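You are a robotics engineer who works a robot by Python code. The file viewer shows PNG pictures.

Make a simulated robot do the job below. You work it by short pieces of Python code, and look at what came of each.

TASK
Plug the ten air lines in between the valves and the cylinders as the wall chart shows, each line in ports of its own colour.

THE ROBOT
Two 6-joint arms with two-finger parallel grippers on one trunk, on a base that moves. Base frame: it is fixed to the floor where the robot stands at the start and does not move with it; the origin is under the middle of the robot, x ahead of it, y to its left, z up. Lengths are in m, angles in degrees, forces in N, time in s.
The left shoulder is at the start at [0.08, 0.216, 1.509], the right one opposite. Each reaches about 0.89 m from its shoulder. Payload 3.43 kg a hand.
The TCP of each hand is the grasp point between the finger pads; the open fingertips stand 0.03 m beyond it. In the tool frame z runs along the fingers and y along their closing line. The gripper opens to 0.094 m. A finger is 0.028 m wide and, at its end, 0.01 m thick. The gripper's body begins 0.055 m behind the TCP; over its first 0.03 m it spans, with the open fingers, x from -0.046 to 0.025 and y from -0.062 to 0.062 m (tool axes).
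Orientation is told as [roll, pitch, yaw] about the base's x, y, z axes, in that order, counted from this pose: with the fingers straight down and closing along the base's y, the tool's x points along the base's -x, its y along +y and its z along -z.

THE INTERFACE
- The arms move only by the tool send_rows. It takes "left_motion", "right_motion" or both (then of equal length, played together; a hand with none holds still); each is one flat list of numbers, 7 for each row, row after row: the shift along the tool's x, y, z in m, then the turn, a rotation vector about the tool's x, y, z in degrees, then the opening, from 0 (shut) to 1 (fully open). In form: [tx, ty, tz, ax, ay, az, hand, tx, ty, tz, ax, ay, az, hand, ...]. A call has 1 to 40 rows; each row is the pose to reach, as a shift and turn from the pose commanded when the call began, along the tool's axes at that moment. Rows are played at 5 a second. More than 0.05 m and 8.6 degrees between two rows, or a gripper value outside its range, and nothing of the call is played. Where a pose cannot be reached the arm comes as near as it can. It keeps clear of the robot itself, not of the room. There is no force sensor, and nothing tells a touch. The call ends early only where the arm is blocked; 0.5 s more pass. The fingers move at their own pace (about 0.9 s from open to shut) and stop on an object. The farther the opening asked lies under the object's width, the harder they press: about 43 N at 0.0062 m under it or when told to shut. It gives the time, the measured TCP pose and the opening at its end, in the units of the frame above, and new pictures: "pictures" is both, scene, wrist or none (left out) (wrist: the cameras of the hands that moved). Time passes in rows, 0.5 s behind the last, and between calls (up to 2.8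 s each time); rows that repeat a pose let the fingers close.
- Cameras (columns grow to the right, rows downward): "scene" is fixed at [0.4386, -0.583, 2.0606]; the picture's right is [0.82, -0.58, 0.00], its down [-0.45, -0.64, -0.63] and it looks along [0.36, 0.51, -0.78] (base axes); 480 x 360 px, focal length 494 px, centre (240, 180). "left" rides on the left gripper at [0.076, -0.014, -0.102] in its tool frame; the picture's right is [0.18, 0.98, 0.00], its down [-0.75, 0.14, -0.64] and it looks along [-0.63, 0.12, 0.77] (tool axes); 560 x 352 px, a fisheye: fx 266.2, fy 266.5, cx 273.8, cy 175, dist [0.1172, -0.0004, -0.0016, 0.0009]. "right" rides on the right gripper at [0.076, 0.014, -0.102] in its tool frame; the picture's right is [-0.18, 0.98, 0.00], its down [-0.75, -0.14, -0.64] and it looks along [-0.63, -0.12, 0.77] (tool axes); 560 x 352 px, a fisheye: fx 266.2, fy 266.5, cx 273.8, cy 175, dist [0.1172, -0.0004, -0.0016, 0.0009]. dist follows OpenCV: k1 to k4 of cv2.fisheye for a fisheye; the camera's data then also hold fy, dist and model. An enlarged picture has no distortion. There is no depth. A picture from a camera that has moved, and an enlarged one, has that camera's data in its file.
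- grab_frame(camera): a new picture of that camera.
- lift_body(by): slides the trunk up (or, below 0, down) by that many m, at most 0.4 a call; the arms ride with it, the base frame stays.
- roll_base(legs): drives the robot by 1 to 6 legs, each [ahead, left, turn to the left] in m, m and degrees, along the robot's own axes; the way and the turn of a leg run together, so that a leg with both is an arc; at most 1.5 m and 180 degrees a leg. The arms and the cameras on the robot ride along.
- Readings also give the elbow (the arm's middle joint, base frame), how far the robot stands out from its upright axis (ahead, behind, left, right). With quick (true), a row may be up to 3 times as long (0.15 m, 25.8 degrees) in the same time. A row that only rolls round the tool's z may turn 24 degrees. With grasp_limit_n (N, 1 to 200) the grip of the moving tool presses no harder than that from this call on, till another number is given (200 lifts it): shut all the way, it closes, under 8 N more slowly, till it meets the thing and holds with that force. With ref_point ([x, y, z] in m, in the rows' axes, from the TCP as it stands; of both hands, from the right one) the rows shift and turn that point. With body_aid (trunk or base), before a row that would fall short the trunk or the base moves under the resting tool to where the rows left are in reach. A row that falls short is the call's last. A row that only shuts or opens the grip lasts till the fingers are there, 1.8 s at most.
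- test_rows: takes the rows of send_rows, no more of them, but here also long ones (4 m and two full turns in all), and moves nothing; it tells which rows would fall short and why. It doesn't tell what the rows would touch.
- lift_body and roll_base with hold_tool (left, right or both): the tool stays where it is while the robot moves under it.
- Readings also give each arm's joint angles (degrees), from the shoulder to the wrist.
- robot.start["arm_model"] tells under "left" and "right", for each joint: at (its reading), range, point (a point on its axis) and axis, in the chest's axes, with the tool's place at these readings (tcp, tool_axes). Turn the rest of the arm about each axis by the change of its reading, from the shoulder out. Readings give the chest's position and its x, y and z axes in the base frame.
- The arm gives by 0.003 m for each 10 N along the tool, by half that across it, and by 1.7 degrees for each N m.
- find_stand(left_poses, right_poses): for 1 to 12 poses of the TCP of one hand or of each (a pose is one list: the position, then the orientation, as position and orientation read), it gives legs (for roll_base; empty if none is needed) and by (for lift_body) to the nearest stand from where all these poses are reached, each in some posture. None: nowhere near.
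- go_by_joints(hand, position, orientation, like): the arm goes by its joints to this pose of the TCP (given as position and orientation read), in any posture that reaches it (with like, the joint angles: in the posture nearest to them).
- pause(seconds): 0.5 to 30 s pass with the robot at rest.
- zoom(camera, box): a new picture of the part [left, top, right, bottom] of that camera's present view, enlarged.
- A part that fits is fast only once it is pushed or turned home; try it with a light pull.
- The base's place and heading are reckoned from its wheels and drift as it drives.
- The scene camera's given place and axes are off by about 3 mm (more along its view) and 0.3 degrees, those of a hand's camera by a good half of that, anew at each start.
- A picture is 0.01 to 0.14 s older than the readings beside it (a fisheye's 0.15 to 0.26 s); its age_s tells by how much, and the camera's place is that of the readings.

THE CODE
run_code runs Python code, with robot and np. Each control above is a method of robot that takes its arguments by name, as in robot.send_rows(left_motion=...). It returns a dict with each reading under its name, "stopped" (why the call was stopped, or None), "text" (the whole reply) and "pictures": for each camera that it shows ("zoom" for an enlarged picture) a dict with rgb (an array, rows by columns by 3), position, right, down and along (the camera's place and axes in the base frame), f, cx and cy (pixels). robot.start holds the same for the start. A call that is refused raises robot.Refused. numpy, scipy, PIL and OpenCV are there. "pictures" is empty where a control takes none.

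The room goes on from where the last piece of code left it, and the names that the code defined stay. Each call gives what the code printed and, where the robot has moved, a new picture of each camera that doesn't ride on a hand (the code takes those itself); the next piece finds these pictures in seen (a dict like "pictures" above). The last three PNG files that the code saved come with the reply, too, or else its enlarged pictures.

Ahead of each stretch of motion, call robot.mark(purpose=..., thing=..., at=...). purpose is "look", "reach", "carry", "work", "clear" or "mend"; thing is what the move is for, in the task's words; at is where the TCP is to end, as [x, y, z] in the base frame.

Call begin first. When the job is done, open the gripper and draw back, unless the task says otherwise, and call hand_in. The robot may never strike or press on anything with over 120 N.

Request:
begin()

```text
The code runs in /workdir/runs/start0.
clock: 0.0
left_position: [0.5915, 0.267, 1.1069]
left_orientation: [-0.2, 0.0, -0.1]
left_opening: 0.0939
left_joint angles: [5.7, 29.5, 0.0, 85.7, 0.0, -115.1, -5.7]
left_elbow: [0.2921, 0.2336, 1.2096]
right_position: [0.4451, -0.2125, 0.9994]
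right_orientation: [0.1, 0.0, 0.0]
right_opening: 0.0941
right_joint angles: [-0.6, 2.0, 0.0, 105.0, 0.0, -107.0, 0.6]
right_elbow: [0.1284, -0.2158, 1.1497]
trunk travel left (down, up): [-0.84, 0.0]
robot x, y, heading: [0.0007, 0.0018, -0.0]
stands out: [0.637, 0.332, 0.329, 0.304]
chest position: [-0.0004, 0.0001, 1.5082]
chest axes: [[1.0, 0.0, -0.0002], [0.0, 1.0, 0.0], [0.0002, 0.0, 1.0]]
at 0 s; pictures: scene
```

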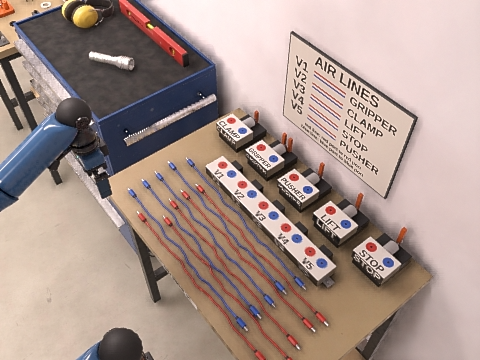

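```python
print(robot.start.keys())
for k,v in robot.start.items():
    if k not in('pictures',): print(k, v)
from PIL import Image
def save(p,name):
    Image.fromarray(p['rgb']).save(name)
r=robot.zoom(camera='scene',box=[270,20,430,210]);print({k:v for k,v in r['pictures']['zoom'].items() if k!='rgb'}, r['pictures']['zoom']['rgb'].shape)
r=robot.zoom(camera='scene',box=[195,100,315,220])
r=robot.zoom(camera='scene',box=[280,180,420,300])
```

```text
dict_keys(['stopped', 'text', 'clock', 'left_position', 'left_orientation', 'left_opening', 'left_joint angles', 'left_elbow', 'right_position', 'right_orientation', 'right_opening', 'right_joint angles', 'right_elbow', 'trunk travel left (down, up)', 'robot x, y, heading', 'stands out', 'chest position', 'chest axes', 'pictures', 'arm_model'])
stopped None
text clock: 0.0
left_position: [0.5915, 0.267, 1.1069]
left_orientation: [-0.2, 0.0, -0.1]
left_opening: 0.0939
left_joint angles: [5.7, 29.5, 0.0, 85.7, 0.0, -115.1, -5.7]
left_elbow: [0.2921, 0.2336, 1.2096]
right_position: [0.4451, -0.2125, 0.9994]
right_orientation: [0.1, 0.0, 0.0]
right_opening: 0.0941
right_joint angles: [-0.6, 2.0, 0.0, 105.0, 0.0, -107.0, 0.6]
right_elbow: [0.1284, -0.2158, 1.1497]
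trunk travel left (down, up): [-0.84, 0.0]
robot x, y, heading: [0.0007, 0.0018, -0.0]
stands out: [0.637, 0.332, 0.329, 0.304]
chest position: [-0.0004, 0.0001, 1.5082]
chest axes: [[1.0, 0.0, -0.0002], [0.0, 1.0, 0.0], [0.0002, 0.0, 1.0]]
clock 0.0
left_position [0.5915, 0.267, 1.1069]
left_orientation [-0.2, 0.0, -0.1]
left_opening 0.0939
left_joint angles [5.7, 29.5, 0.0, 85.7, 0.0, -115.1, -5.7]
left_elbow [0.2921, 0.2336, 1.2096]
right_position [0.4451, -0.2125, 0.9994]
right_orientation [0.1, 0.0, 0.0]
right_opening 0.0941
right_joint angles [-0.6, 2.0, 0.0, 105.0, 0.0, -107.0, 0.6]
right_elbow [0.1284, -0.2158, 1.1497]
trunk travel left (down, up) [-0.84, 0.0]
robot x, y, heading [0.0007, 0.0018, -0.0]
stands out [0.637, 0.332, 0.329, 0.304]
chest position [-0.0004, 0.0001, 1.5082]
chest axes [[1.0, 0.0, -0.0002], [0.0, 1.0, 0.0], [0.0002, 0.0, 1.0]]
arm_model {'left': {'at': [5.69, 29.45, 0.0, 85.67, 0.0, -115.12, -5.69], 'range': [[-107.0, 107.0], [-66.0, 124.0], [0.0, 0.0], [2.0, 147.0], [-164.0, 164.0], [-115.0, 115.0], [-172.0, 172.0]], 'point': [[0.0796, 0.2156, 0.1021], [0.0797, 0.2156, 0.0002], [0.1329, 0.2209, -0.0944], [0.2891, 0.2365, -0.2971], [0.3963, 0.2472, -0.2875], [0.5908, 0.2665, -0.1958], [0.5908, 0.2665, -0.2658]], 'axis': [[-0.0002, 0.0, 1.0], [0.0991, -0.9951, 0.0], [0.0, 0.0, 0.0], [0.0991, -0.9951, 0.0], [-0.9009, -0.0898, -0.4247], [0.0992, -0.9951, 0.0], [-0.0001, 0.0, 1.0]], 'slides': [False, False, False, False, False, False, False], 'tcp': [0.5909, 0.2666, -0.4008], 'tool_axes': [[-1.0, 0.0, -0.0001], [0.0, 1.0, 0.0], [0.0001, 0.0, -1.0]]}, 'right': {'at': [-0.65, 1.99, 0.0, 104.97, 0.0, -106.96, 0.65], 'range': [[-107.0, 107.0], [-66.0, 124.0], [0.0, 0.0], [2.0, 147.0], [-164.0, 164.0], [-115.0, 115.0], [-172.0, 172.0]], 'point': [[0.0796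, -0.2156, 0.1021], [0.0797, -0.2156, 0.0002], [0.0835, -0.2156, -0.1084], [0.1293, -0.2151, -0.3607], [0.2373, -0.2139, -0.3664], [0.4438, -0.2115, -0.3034], [0.4438, -0.2115, -0.3734]], 'axis': [[0.0002, 0.0, -1.0], [0.0113, -0.9999, 0.0], [0.0, 0.0, 0.0], [0.0113, -0.9999, 0.0], [0.9564, 0.0108, 0.2919], [0.0113, -0.9999, 0.0], [0.0002, 0.0, -1.0]], 'slides': [False, False, False, False, False, False, False], 'tcp': [0.4439, -0.2115, -0.5084], 'tool_axes': [[-1.0, 0.0, -0.0002], [0.0, 1.0, 0.0], [0.0002, 0.0, -1.0]]}}
{'position': array([ 0.4386, -0.583 ,  2.0606]), 'right': array([ 0.817 , -0.5766,  0.    ]), 'down': array([-0.4491, -0.6364, -0.6271]), 'along': array([ 0.3616,  0.5124, -0.7789]), 'f': 937.0, 'cx': 31.6, 'cy': 303.2, 'age_s': 0.121} (360, 480, 3)
at 0 s; pictures: 002_zoom.png, 003_zoom.png, 004_zoom.png
```

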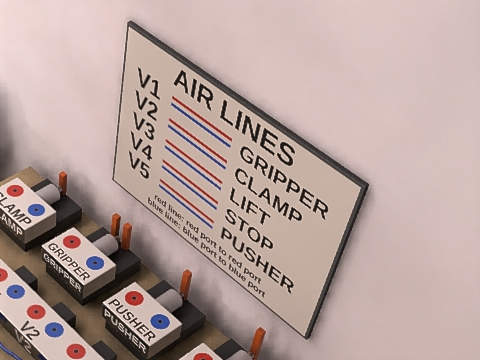

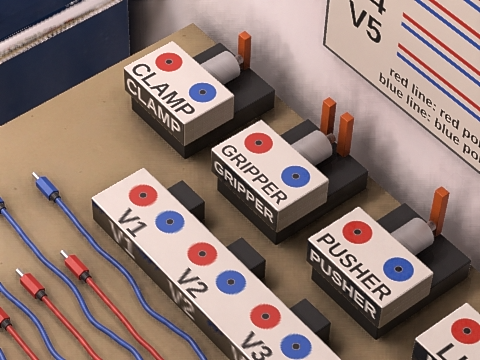

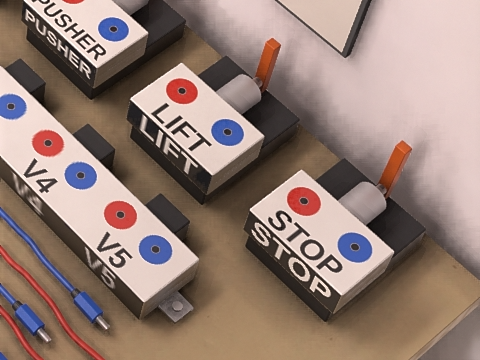

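```python
r=robot.zoom(camera='scene',box=[285,45,415,165])
a=robot.zoom(camera='scene',box=[120,145,220,235])
b=robot.zoom(camera='scene',box=[225,265,345,360])
```

```text
at 0 s; pictures: 005_zoom.png, 006_zoom.png, 007_zoom.png
```

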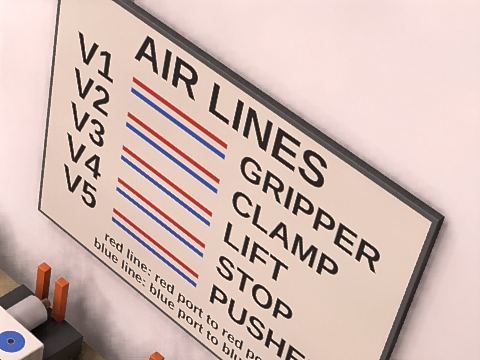

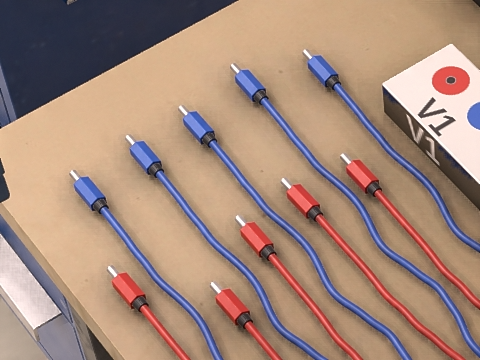

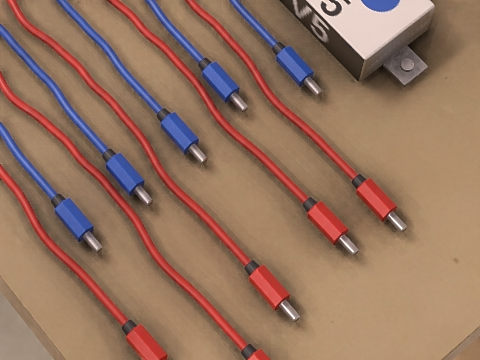

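```python
for c in ('left','right'):
    r=robot.grab_frame(camera=c)
    p=r['pictures'][c]
    print({k:v for k,v in p.items() if k!='rgb'})
    Image.fromarray(p['rgb']).resize((1120,704),Image.LANCZOS).save(c+'.png')
p=robot.grab_frame(camera='scene')['pictures']['scene']
Image.fromarray(p['rgb']).resize((1440,1080),Image.LANCZOS).save('scene.png')
```

```text
{'position': array([0.5169, 0.2516, 1.2104]), 'right': array([-0.1847,  0.9828, -0.001 ]), 'down': array([0.7538, 0.1423, 0.6415]), 'along': array([ 0.6306,  0.1177, -0.7671]), 'f': 266.2, 'cx': 273.8, 'cy': 175.0, 'fy': 266.5, 'dist': array([ 0.1172, -0.0004, -0.0016,  0.0009]), 'model': 'fisheye', 'age_s': 0.22}
{'position': array([ 0.3672, -0.1984,  1.1003]), 'right': array([1.836e-01, 9.830e-01, 8.000e-04]), 'down': array([ 0.7533, -0.1412,  0.6422]), 'along': array([ 0.6314, -0.1174, -0.7665]), 'f': 266.2, 'cx': 273.8, 'cy': 175.0, 'fy': 266.5, 'dist': array([ 0.1172, -0.0004, -0.0016,  0.0009]), 'model': 'fisheye', 'age_s': 0.181}
at 0 s; pictures: left.png, right.png, scene.png
```

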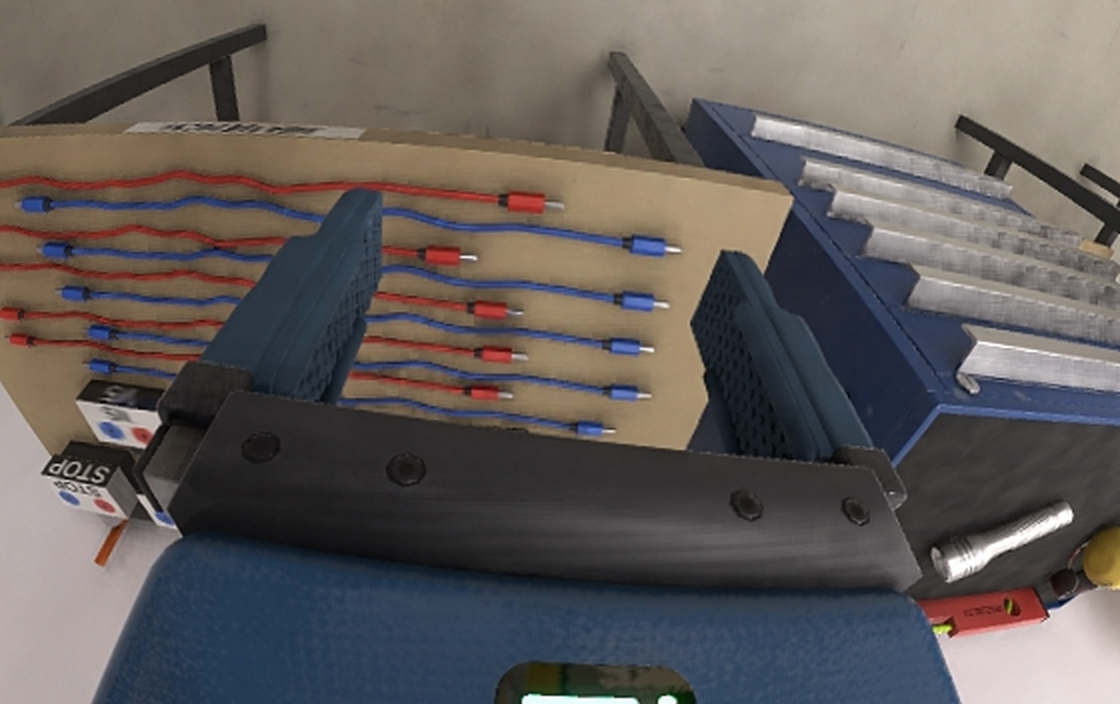

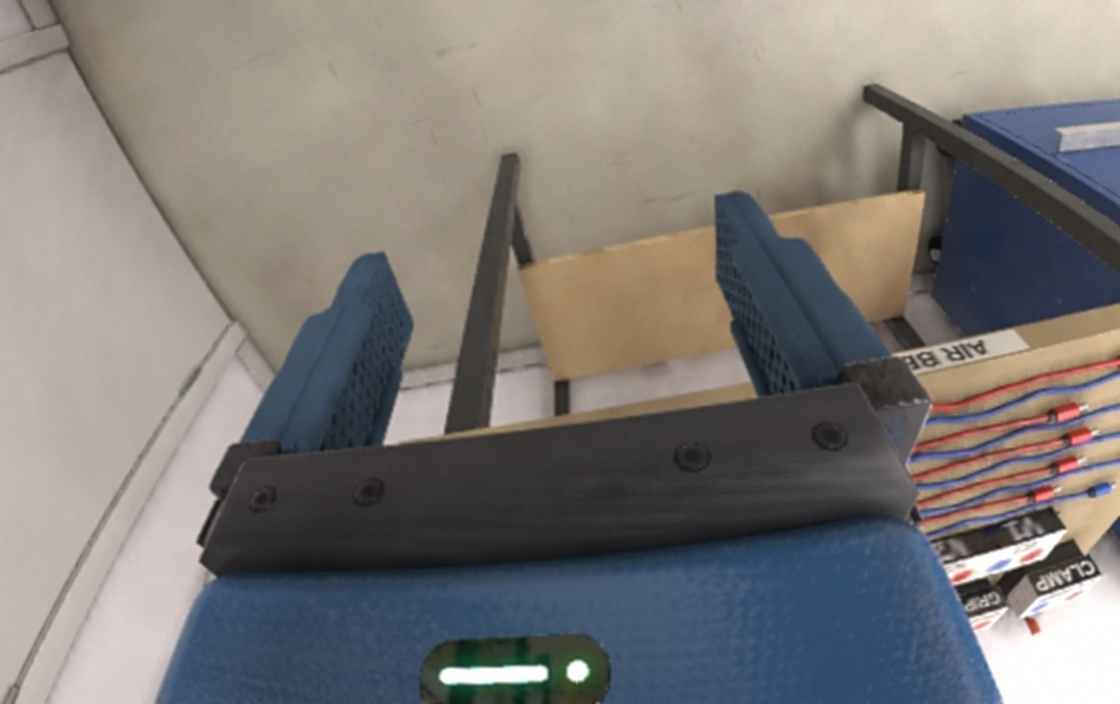

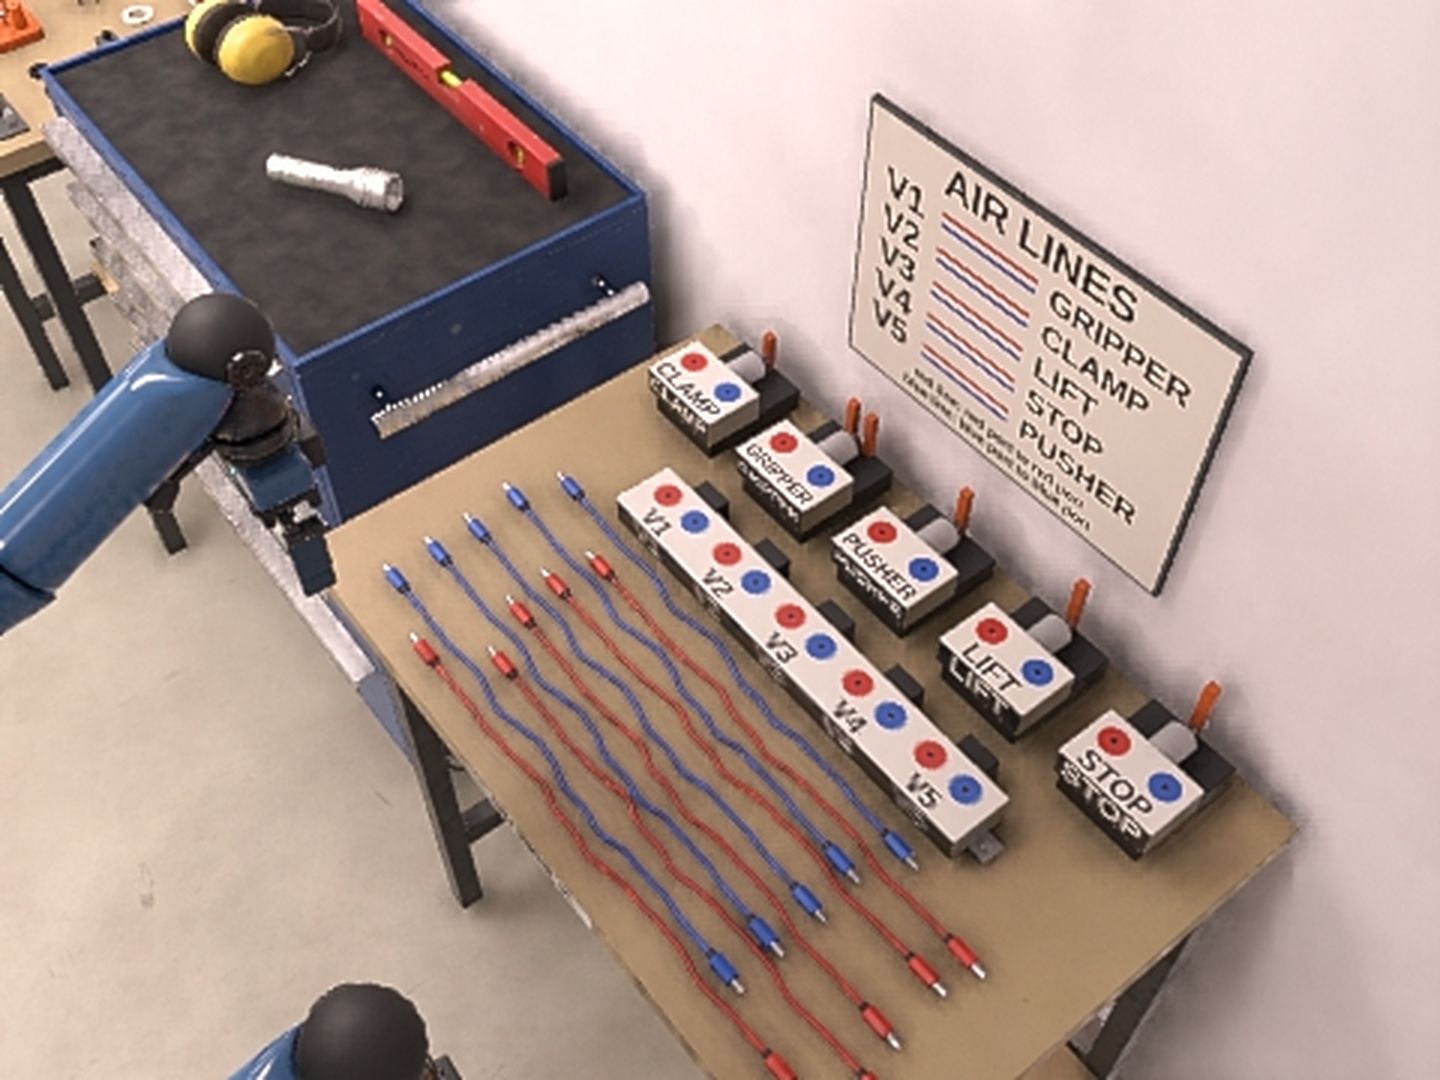

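```python
import cv2, pickle
from scipy.spatial.transform import Rotation as Rot
from PIL import Image, ImageDraw
np.set_printoptions(precision=4,suppress=True,linewidth=150)
def ray(p,u,v):
    fx=p['f'];fy=p.get('fy',fx)
    if p.get('model')=='fisheye':
        K=np.array([[fx,0,p['cx']],[0,fy,p['cy']],[0,0,1.]])
        q=cv2.fisheye.undistortPoints(np.array([[[u,v]]],float),K,np.array(p['dist'],float))[0,0]
    else: q=np.array([(u-p['cx'])/fx,(v-p['cy'])/fy])
    d=q[0]*np.array(p['right'])+q[1]*np.array(p['down'])+np.array(p['along'])
    return np.array(p['position'],float),d/np.linalg.norm(d)
def proj(p,X):
    X=np.atleast_2d(X)-p['position']
    c=np.stack([X@p['right'],X@p['down'],X@p['along']],1)
    fx=p['f'];fy=p.get('fy',fx)
    if p.get('model')=='fisheye':
        r=np.hypot(c[:,0],c[:,1]);th=np.arctan2(r,c[:,2]);k=p['dist']
        td=th*(1+k[0]*th**2+k[1]*th**4+k[2]*th**6+k[3]*th**8)
        s=td/np.maximum(r,1e-9)
        o=np.stack([fx*c[:,0]*s+p['cx'],fy*c[:,1]*s+p['cy']],1)
    else: o=np.stack([fx*c[:,0]/c[:,2]+p['cx'],fy*c[:,1]/c[:,2]+p['cy']],1)
    return o if len(o)>1 else o[0]
def onz(p,u,v,z):
    o,d=ray(p,u,v);return o+d*(z-o[2])/d[2]
def tri(rays):
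    A=np.zeros((3,3));b=np.zeros(3)
    for o,d in rays:
        M=np.eye(3)-np.outer(d,d);A+=M;b+=M@o
    X=np.linalg.solve(A,b)
    return X,[np.linalg.norm((np.eye(3)-np.outer(d,d))@(X-o)) for o,d in rays]
def Z(cam,box):
    return robot.zoom(camera=cam,box=[float(b) for b in box])['pictures']['zoom']
def up(p,name,s=2):
    im=Image.fromarray(p['rgb']);im.resize((im.width*s,im.height*s),Image.BICUBIC).save(name)
zl1=Z('left',[240,90,350,160]); up(zl1,'a.png')
zl2=Z('left',[220,150,340,225]); up(zl2,'b.png')
zs1=Z('scene',[122,148,222,228]); up(zs1,'c.png')
for z in (zl1,zl2,zs1): print({k:v for k,v in z.items() if k!='rgb'}, z['rgb'].shape)
```

```text
{'position': array([0.5169, 0.2516, 1.2104]), 'right': array([-0.1847,  0.9828, -0.001 ]), 'down': array([0.7538, 0.1423, 0.6415]), 'along': array([ 0.6306,  0.1177, -0.7671]), 'f': 1307.0, 'cx': 170.3, 'cy': 533.8, 'age_s': 0.22} (560, 560, 3)
{'position': array([0.5169, 0.2516, 1.2104]), 'right': array([-0.1847,  0.9828, -0.001 ]), 'down': array([0.7538, 0.1423, 0.6415]), 'along': array([ 0.6306,  0.1177, -0.7671]), 'f': 1218.1, 'cx': 250.2, 'cy': 221.0, 'age_s': 0.22} (560, 560, 3)
{'position': array([ 0.4386, -0.583 ,  2.0606]), 'right': array([ 0.817 , -0.5766,  0.    ]), 'down': array([-0.4491, -0.6364, -0.6271]), 'along': array([ 0.3616,  0.5124, -0.7789]), 'f': 2225.5, 'cx': 546.0, 'cy': 144.0, 'age_s': 0.121} (360, 480, 3)
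at 0 s; pictures: a.png, b.png, c.png
```

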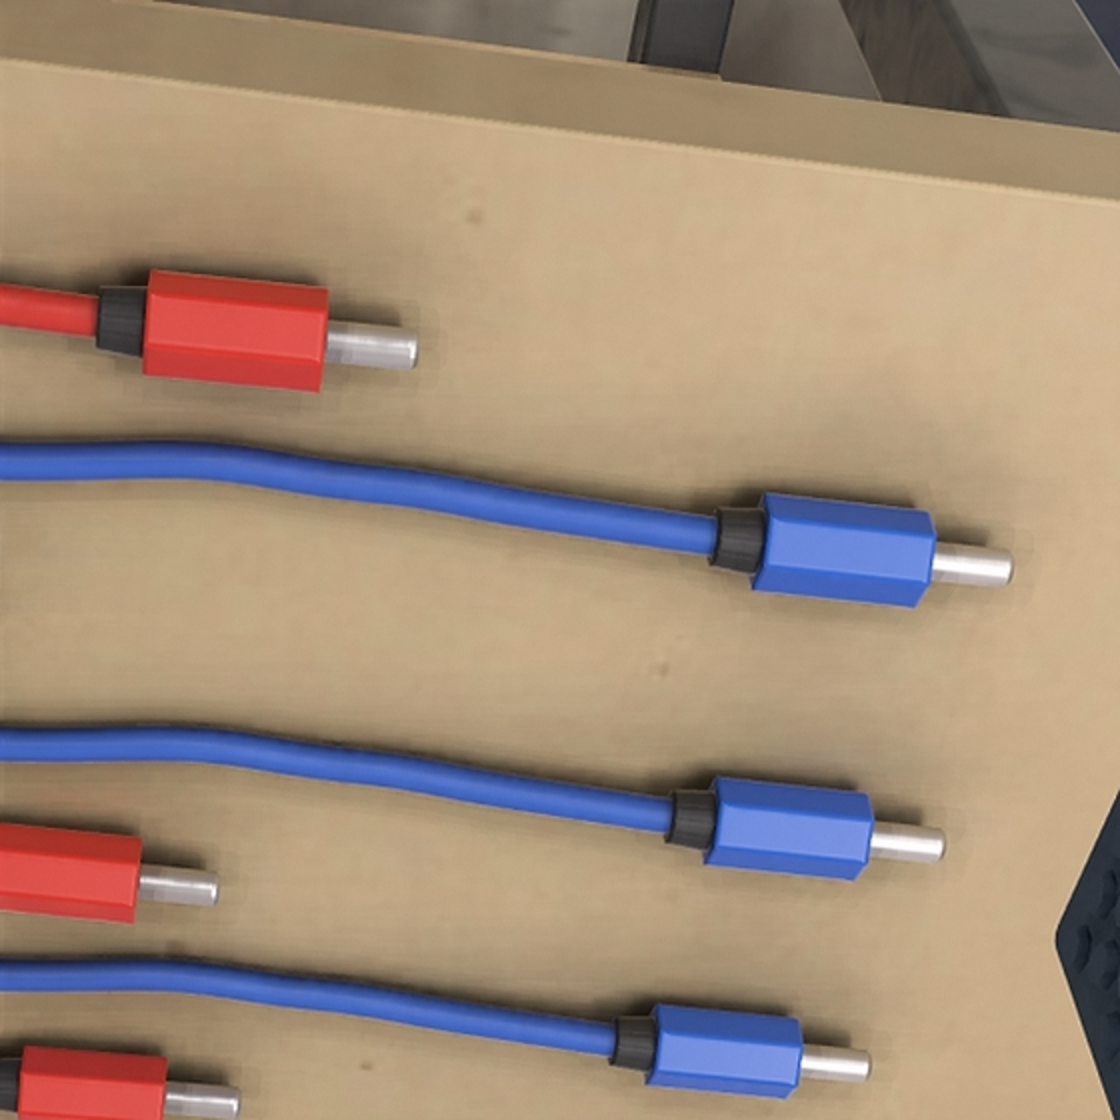

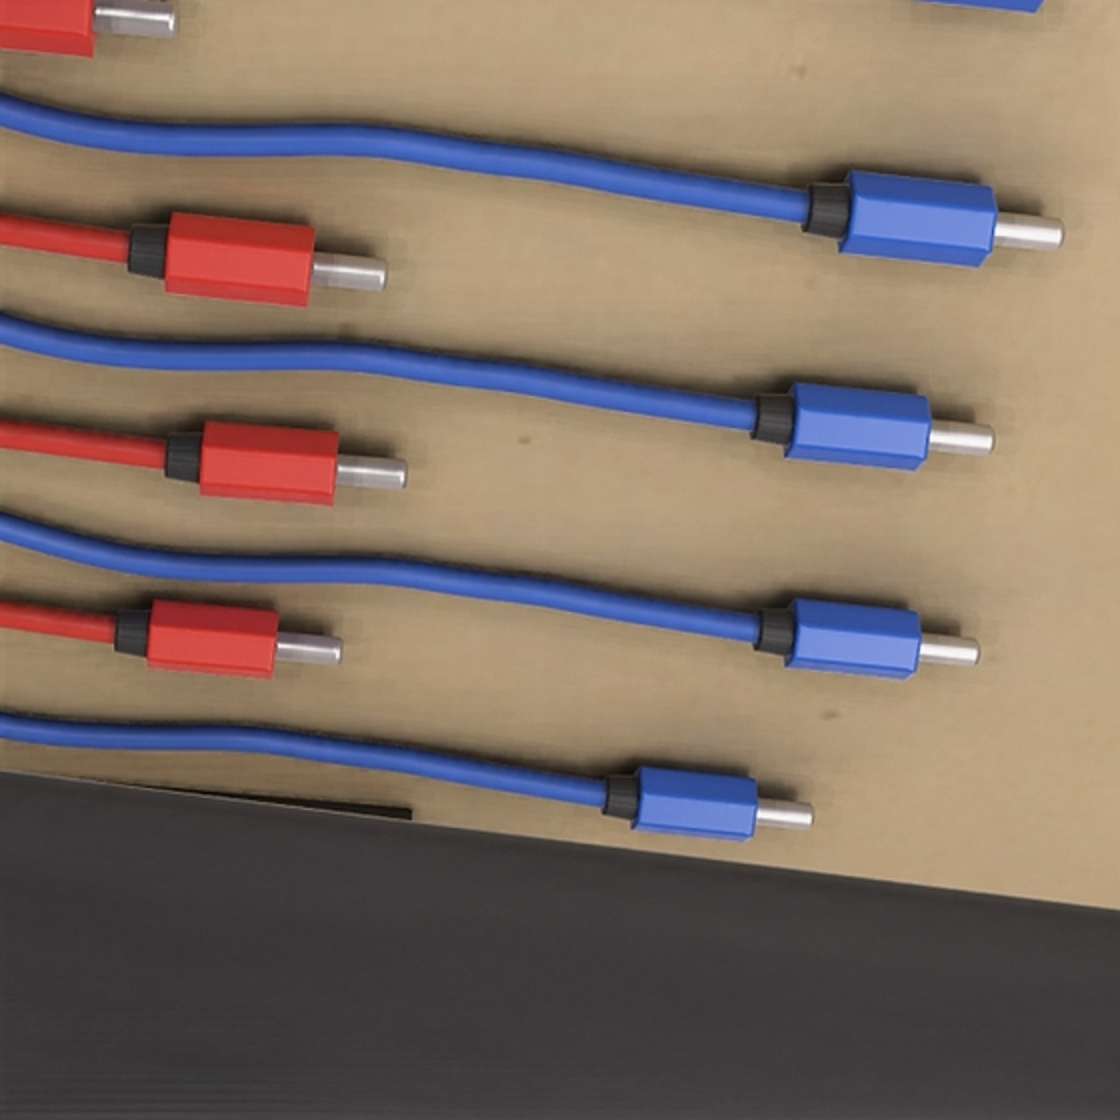

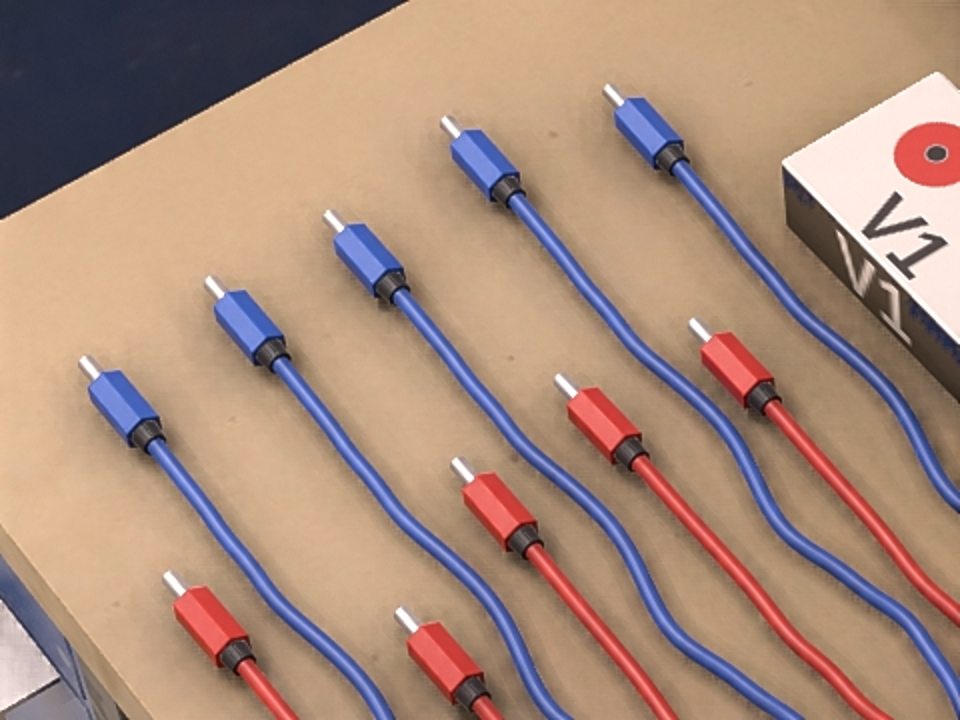

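```python
pairs=[('r0',zl1,(416,347),(169,576)),('b0',zl1,(1011,568),(84,360)),('b1',zl1,(943,846),(210,281)),('b2',zl1,(870,1067),(328,215)),
('r1',zl1,(217,889),(401,612)),('r2',zl2,(385,276),(456,462)),('r3',zl2,(405,474),(560,379)),('r4',zl2,(341,651),(694,323)),('b3',zl2,(977,652),(446,121)),('b4',zl2,(812,816),(608,89))]
for n,z,a,b in pairs:
    print(n,*tri([ray(z,a[0]/2,a[1]/2),ray(zs1,b[0]/2,b[1]/2)]))
zr=Z('right',[460,190,560,320]);up(zr,'a.png')
zl3=Z('left',[10,170,110,290]);up(zl3,'b.png')
zs2=Z('scene',[310,215,410,290]);up(zs2,'c.png')
```

```text
r0 [0.6799 0.2934 0.8441] [np.float64(0.0009478015971127352), np.float64(0.0009478015971126131)]
b0 [0.6997 0.3941 0.8412] [np.float64(0.0006616239351731014), np.float64(0.0006616239351734048)]
b1 [0.7528 0.4011 0.8408] [np.float64(0.00011621552926172825), np.float64(0.00011621552926168486)]
b2 [0.8016 0.4035 0.8416] [np.float64(0.000315280109656599), np.float64(0.00031528010965664713)]
r1 [0.7594 0.2646 0.8376] [np.float64(0.026589936634016393), np.float64(0.02658993663401656)]
r2 [0.7825 0.2794 0.8445] [np.float64(0.00021625309252563333), np.float64(0.00021625309252571373)]
r3 [0.8303 0.2908 0.8433] [np.float64(1.841407667445273e-05), np.float64(1.841407667449406e-05)]
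r4 [0.8814 0.2853 0.8433] [np.float64(0.00020641062184438946), np.float64(0.0002064106218447007)]
b3 [0.8584 0.4183 0.8413] [np.float64(0.0004272792030312907), np.float64(0.0004272792030311909)]
b4 [0.9142 0.3971 0.8422] [np.float64(0.0006056338737669994), np.float64(0.0006056338737672469)]
at 0 s; pictures: a.png, b.png, c.png
```

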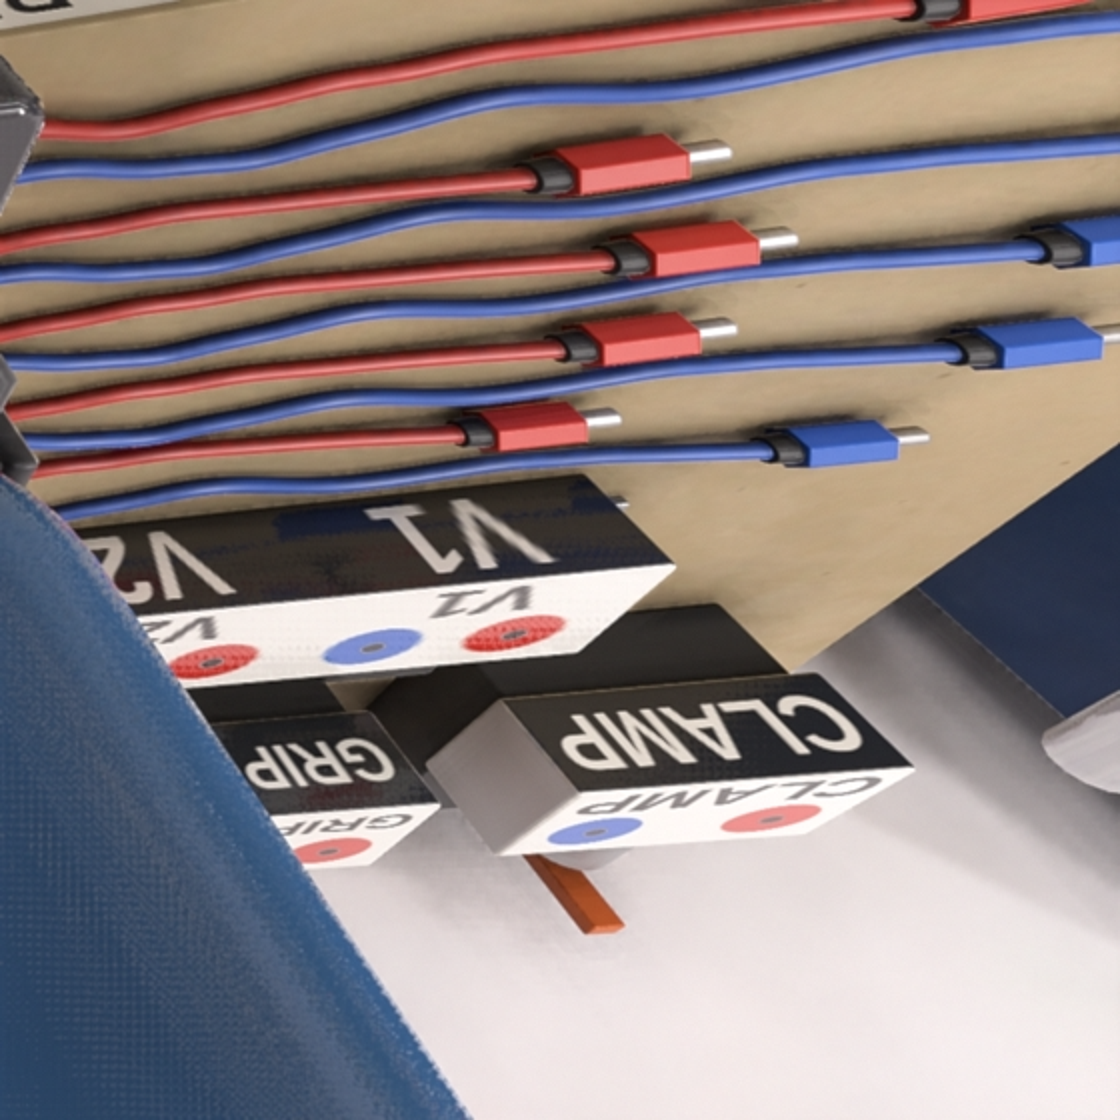

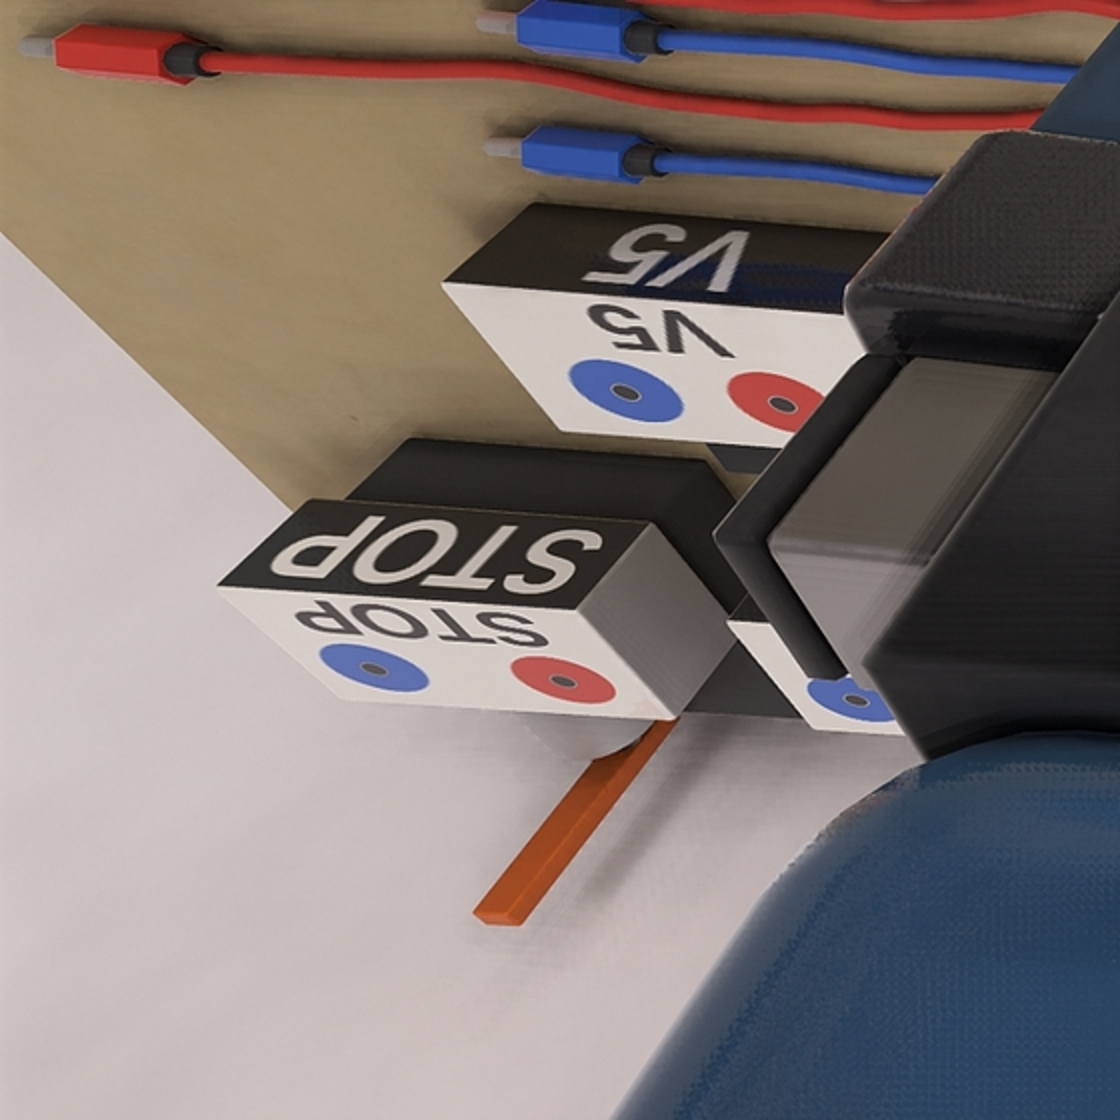

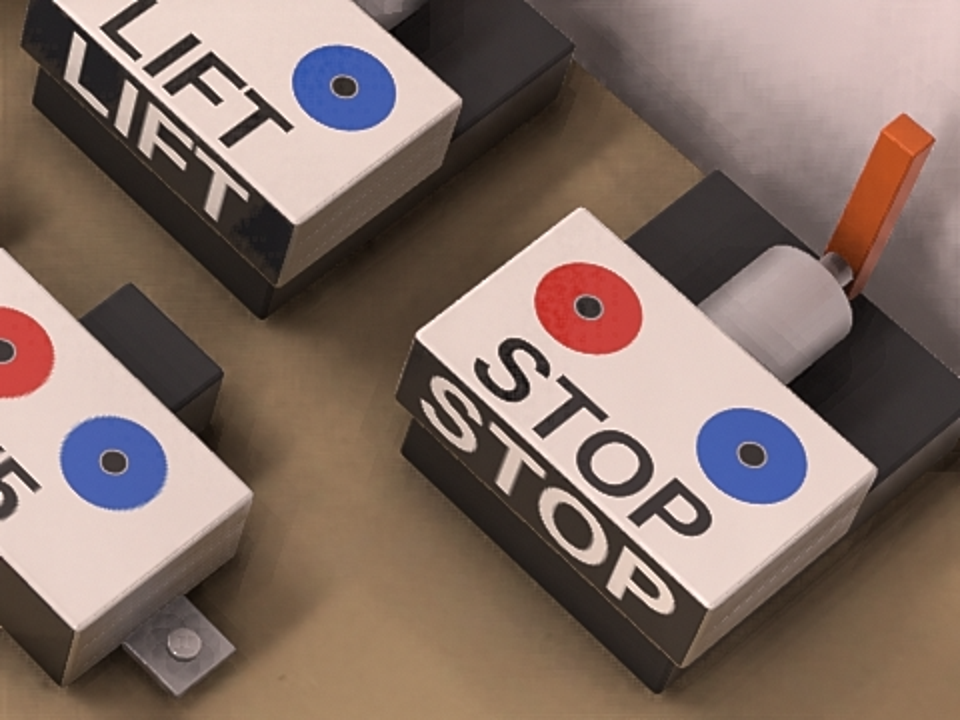

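```python
from scipy import ndimage as ndi
def masks(rgb):
    r,g,b=[rgb[...,i].astype(float) for i in range(3)]
    red=(r>1.7*g)&(r>1.6*b)&(r>60)
    blue=(b>1.35*r)&(b>1.25*g)&(b>70)
    return red,blue
def disc(p,u,v,col):
    m=masks(p['rgb'])[0 if col=='r' else 1]
    m=ndi.binary_fill_holes(ndi.binary_closing(m,iterations=2))
    lab,n=ndi.label(m);l=lab[int(v),int(u)]
    assert l>0
    yy,xx=np.nonzero(lab==l)
    return xx.mean()+.5,yy.mean()+.5,len(xx)
sp={'V1r':(667,495),'V1b':(695,521),'V2r':(727,553),'V2b':(756,582),'V3r':(790,615),'V3b':(821,646),'V4r':(857,682),'V4b':(891,715),'V5r':(930,754),'V5b':(965,789),
'CLAMPr':(694,361),'CLAMPb':(728,392),'GRIPPERr':(783,442),'GRIPPERb':(820,476),'PUSHERr':(882,531),'PUSHERb':(924,569),'LIFTr':(992,630),'LIFTb':(1037,672),'STOPr':(1114,741),'STOPb':(1165,787)}
SR={};SZ={}
for k,(u,v) in sp.items():
    u/=3;v/=3
    z=Z('scene',[u-40,v-30,u+40,v+30]);SZ[k]=z
    o,d=ray(seen_scene if False else p,u,v)
    uu,vv=proj(z,o+d)
    a,b,n=disc(z,uu,vv,k[-1]);SR[k]=ray(z,a,b)
oth={'V1r':(zr,514,635),'V1b':(zr,373,648),'V2r':(zr,213,663),'CLAMPr':(zr,771,819),'CLAMPb':(zr,595,833),'GRIPPERr':(zr,329,852),
'V5b':(zl3,626,392),'V5r':(zl3,782,404),'STOPb':(zl3,374,668),'STOPr':(zl3,563,681),'LIFTb':(zl3,856,701)}
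for k,(z,u,v) in oth.items():
    print(k,*tri([SR[k],ray(z,u/2,v/2)]))
Image.new('RGB',(8,8)).save('a.png')
```

```text
V1r [0.9784 0.2795 0.8751] [np.float64(0.0020275245915115404), np.float64(0.0020275245915112724)]
V1b [0.981  0.2337 0.8749] [np.float64(0.0020287046004185054), np.float64(0.0020287046004186762)]
V2r [0.9841 0.1801 0.8748] [np.float64(0.0021177406976131217), np.float64(0.0021177406976132375)]
CLAMPr [1.0959 0.4028 0.9056] [np.float64(0.002818364357221864), np.float64(0.0028183643572216553)]
CLAMPb [1.0992 0.3426 0.906 ] [np.float64(0.0026422320696289714), np.float64(0.002642232069629004)]
GRIPPERr [1.1047 0.2483 0.9056] [np.float64(0.0026512773832198656), np.float64(0.0026512773832199758)]
V5b [ 1.0045 -0.1668  0.874 ] [np.float64(0.0008471234834437883), np.float64(0.0008471234834438292)]
V5r [ 1.0018 -0.121   0.874 ] [np.float64(0.0007237735406783359), np.float64(0.0007237735406782455)]
STOPb [ 1.1362 -0.2767  0.9033] [np.float64(0.0011865616395959407), np.float64(0.001186561639595748)]
STOPr [ 1.1329 -0.2167  0.9034] [np.float64(0.0012100360486893308), np.float64(0.0012100360486891686)]
LIFTb [ 1.1277 -0.1217  0.9035] [np.float64(0.0012701943038351384), np.float64(0.0012701943038355833)]
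at 0 s; pictures: a.png
```

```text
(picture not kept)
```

```python
P0={}
for k,(o,d) in SR.items():
    z=0.8745 if k[0]=='V' else 0.9045
    P0[k]=o+d*(z-o[2])/d[2];print(k,P0[k])
zs3=Z('scene',[230,270,340,360]);up(zs3,'a.png')
zl4=Z('left',[0,85,100,190]);up(zl4,'b.png')
zs4=Z('scene',[110,130,340,360]);up(zs4,'c.png')
```

```text
V1r [0.9793 0.2778 0.8745]
V1b [0.9818 0.2319 0.8745]
V2r [0.9847 0.178  0.8745]
V2b [0.9872 0.1319 0.8745]
V3r [0.9901 0.0781 0.8745]
V3b [0.9926 0.0321 0.8745]
V4r [ 0.9955 -0.0217  0.8745]
V4b [ 0.998  -0.0677  0.8745]
V5r [ 1.0009 -0.1216  0.8745]
V5b [ 1.0034 -0.1675  0.8745]
CLAMPr [1.0976 0.4008 0.9045]
CLAMPb [1.1008 0.341  0.9045]
GRIPPERr [1.1059 0.2461 0.9045]
GRIPPERb [1.1092 0.1862 0.9045]
PUSHERr [1.1143 0.0914 0.9045]
PUSHERb [1.1175 0.0316 0.9045]
LIFTr [ 1.1227 -0.0632  0.9045]
LIFTb [ 1.1259 -0.1231  0.9045]
STOPr [ 1.131  -0.2179  0.9045]
STOPb [ 1.1343 -0.2778  0.9045]
at 0 s; pictures: a.png, b.png, c.png
```

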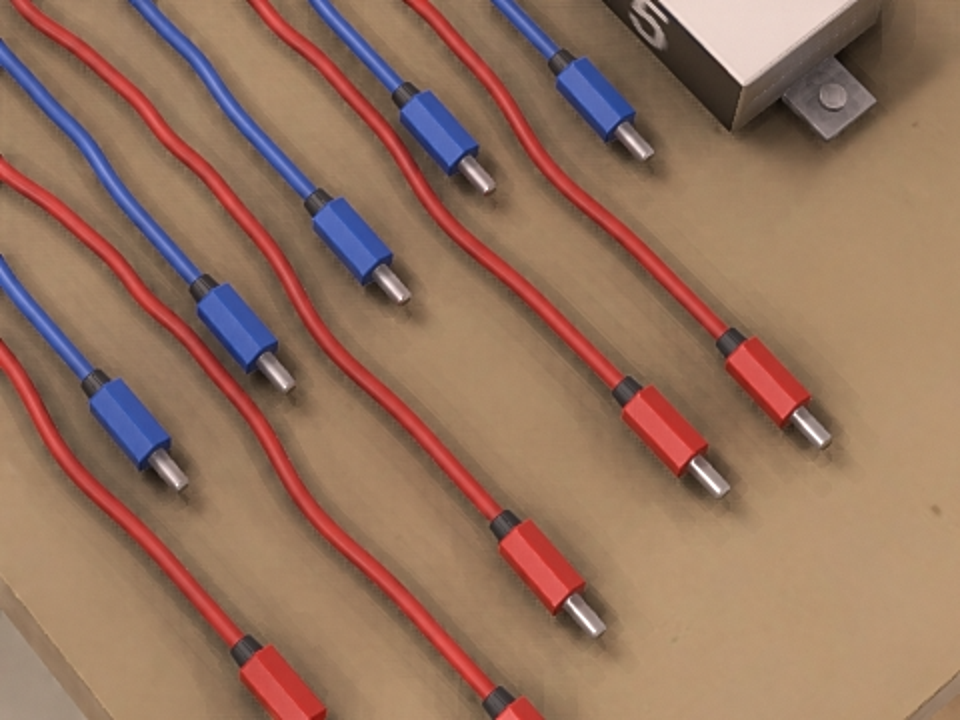

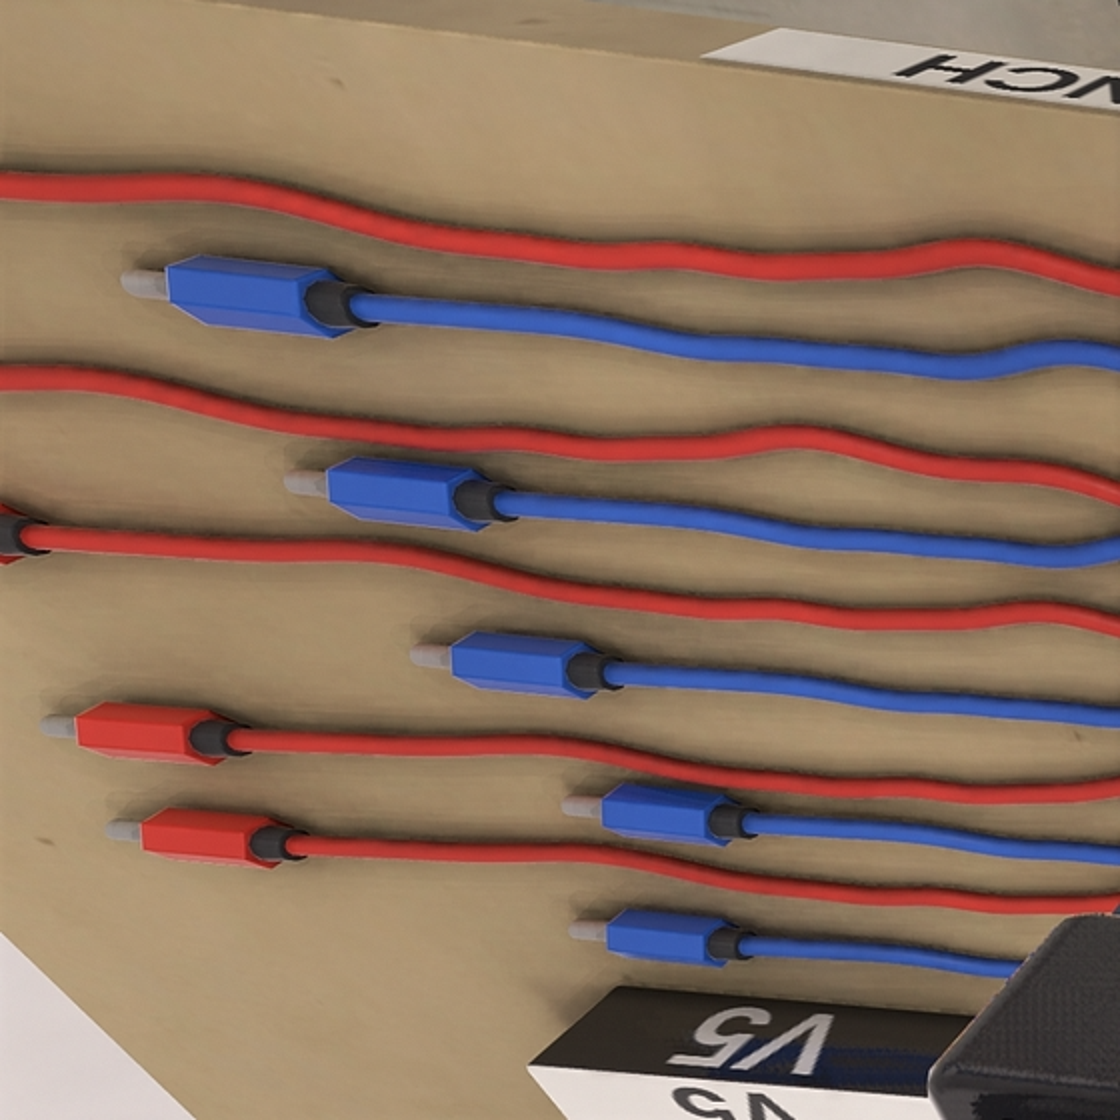

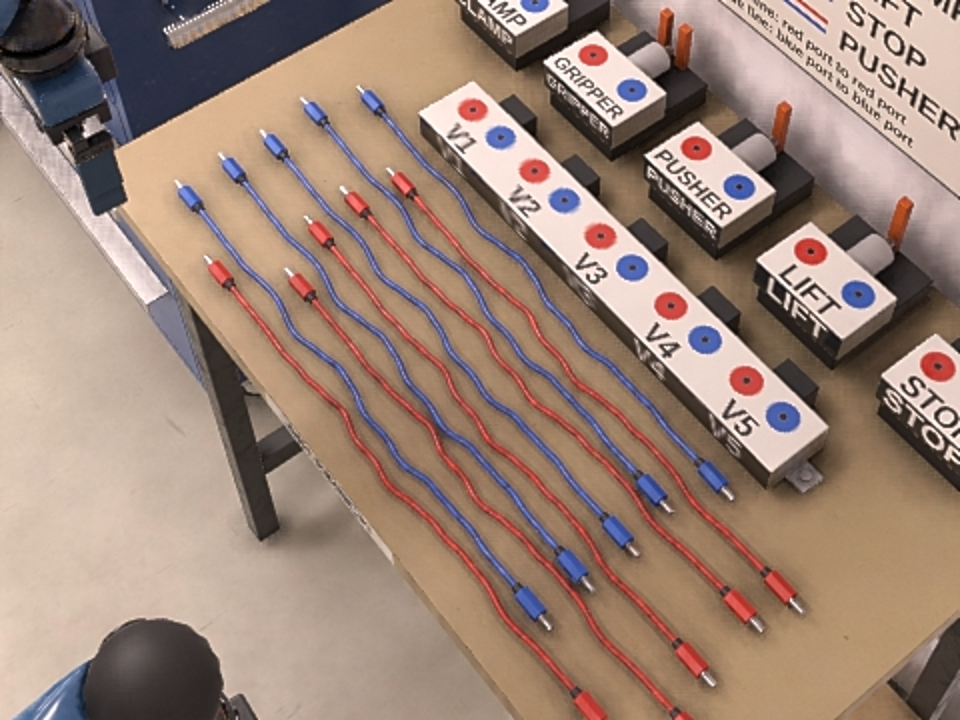

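```python
zc=0.842
def oz(z,u,v,zz=zc): return onz(z,u/2,v/2,zz)
for n,pts in {'r0':[(417,347),(325,340),(147,322),(98,317)],'b0':[(1013,568),(932,561),(760,541),(712,537)]}.items():
    X=[oz(zl1,*q) for q in pts];print(n,X,[np.linalg.norm(X[i]-X[i+1]) for i in range(3)])
def wid(z,a,b,X):
    d=np.linalg.norm(X-z['position']);return d*np.arccos(ray(z,a[0]/2,a[1]/2)[1]@ray(z,b[0]/2,b[1]/2)[1])
X=oz(zl1,240,330)
print('body',wid(zl1,(240,279),(232,382),X),'stem',wid(zl1,(372,324),(369,365),X),'hose',wid(zl1,(50,289),(46,331),X),'boot',wid(zl1,(143,288),(138,357),X))
RE={'b0':((183,484),(96,384)),'b1':((290,386),(204,289)),'b2':((406,298),(318,202)),'b3':((490,188),(406,96)),'b4':((649,155),(562,63)),'r2':((601,631),(505,524)),'r3':((724,491),(627,391)),'r4':((826,443),(731,341))}
for k,(a,b) in RE.items(): print(k,oz(zs3,*a),oz(zs3,*b))
print('r0',oz(zs3,246,651),'r1',oz(zs3,498,701))
print('r1L',oz(zs1,401,612))
S=p
for n,(u,v,z) in {'tableFL':(328,537,.834),'tableBL':(718,325,.834),'tableBR':(1298,828,.834),'tableF':(672,1030,.834),'tableR':(1010,1078,.834),'valveTL':(617,499,.8745),'valveTLb':(668,468,.8745),'valveTR':(953,843,.8745),'valveTRb':(1009,799,.8745)}.items():
    print(n,onz(S,u/3,v/3,z))
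print('stop post',tri([ray(zs2,908/2,135/2),ray(zl3,498/2,918/2)]))
print('valve bottom', tri([ray(zs2,63/2,684/2),ray(zl3,537/2,204/2)]))
print('clamp post',tri([ray(S,769/3,335/3),ray(zr,603/2,928/2)]))
```

```text
r0 [array([0.6798, 0.2934, 0.842 ]), array([0.6813, 0.2797, 0.842 ]), array([0.6834, 0.2533, 0.842 ]), array([0.6839, 0.246 , 0.842 ])] [np.float64(0.013775262144896638), np.float64(0.026545146604493898), np.float64(0.0072650919560225315)]
b0 [array([0.6986, 0.3937, 0.842 ]), array([0.6998, 0.3807, 0.842 ]), array([0.7015, 0.353 , 0.842 ]), array([0.7022, 0.3454, 0.842 ])] [np.float64(0.013062901723149944), np.float64(0.027767232387333196), np.float64(0.007640371233537293)]
body 0.01479660260623801 stem 0.005901750816077189 hose 0.006003935098950159 boot 0.009881658859398732
b0 [ 0.7376 -0.194   0.842 ] [ 0.7341 -0.1508  0.842 ]
b1 [ 0.7849 -0.1875  0.842 ] [ 0.7818 -0.1445  0.842 ]
b2 [ 0.834  -0.1852  0.842 ] [ 0.8309 -0.1414  0.842 ]
b3 [ 0.8809 -0.1704  0.842 ] [ 0.8787 -0.1275  0.842 ]
b4 [ 0.932  -0.1918  0.842 ] [ 0.9298 -0.1484  0.842 ]
r2 [ 0.816  -0.3069  0.842 ] [ 0.813  -0.2632  0.842 ]
r3 [ 0.8765 -0.2948  0.842 ] [ 0.8727 -0.2515  0.842 ]
r4 [ 0.9135 -0.3016  0.842 ] [ 0.9113 -0.2579  0.842 ]
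r0 [ 0.7224 -0.2484  0.842 ] r1 [ 0.7764 -0.3054  0.842 ]
r1L [0.7372 0.2381 0.842 ]
tableFL [0.6699 0.4676 0.834 ]
tableBL [1.1973 0.4963 0.834 ]
tableBR [ 1.2459 -0.3594  0.834 ]
tableF [ 0.671  -0.1839  0.834 ]
tableR [ 0.8755 -0.3771  0.834 ]
valveTL [0.9328 0.3048 0.8745]
valveTLb [1.0008 0.31   0.8745]
valveTR [ 0.9593 -0.2013  0.8745]
valveTRb [ 1.0292 -0.1972  0.8745]
stop post (array([ 1.219 , -0.2416,  0.948 ]), [np.float64(0.0013458918154307567), np.float64(0.001345891815431059)])
valve bottom (array([ 0.9629, -0.1997,  0.8387]), [np.float64(0.0005774075338842027), np.float64(0.0005774075338844191)])
clamp post (array([1.1813, 0.3783, 0.9189]), [np.float64(0.002320511686946379), np.float64(0.0023205116869463704)])
at 0 s; pictures: none, as the robot has not moved
```

```python
R0=np.diag([-1.,1,-1])
def ori2R(o): return Rot.from_euler('xyz',o,degrees=True).as_matrix()@R0
def R2ori(R): return Rot.from_matrix(R@R0).as_euler('xyz',degrees=True)
st=robot.start
pl=np.array(st['left_position']);Rl=ori2R(st['left_orientation'])
def draw(z,polys,name,s=2,pts=()):
    im=Image.fromarray(z['rgb']);im=im.resize((im.width*s,im.height*s),Image.BICUBIC);d=ImageDraw.Draw(im)
    for P in polys:
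        q=proj(z,np.array(P))*s;d.line([tuple(a) for a in q],fill=(0,255,0),width=1)
    for P in pts:
        q=proj(z,np.array(P))*s;d.ellipse([q[0]-2,q[1]-2,q[0]+2,q[1]+2],outline=(255,255,0))
    if name: im.save(name)
    return im
def fing(p,R,op):
    out=[]
    for s in(1,-1):
        out.append([p+R@np.array([x,s*op/2,z]) for x,z in[(.014,-.04),(.014,.03),(-.014,.03),(-.014,-.04)]])
        out.append([p+R@np.array([x,s*y,.03]) for x,y in[(.014,op/2),(.014,op/2+.01),(-.014,op/2+.01),(-.014,op/2)]])
    return out
z=Z('left',[100,85,230,215]);draw(z,fing(pl,Rl,.094),'a.png')
z=Z('left',[330,115,460,245]);draw(z,fing(pl,Rl,.094),'b.png')
z=Z('scene',[30,95,160,205]);draw(z,fing(pl,Rl,.094),'c.png')
```

```text
at 0 s; pictures: a.png, b.png, c.png
```

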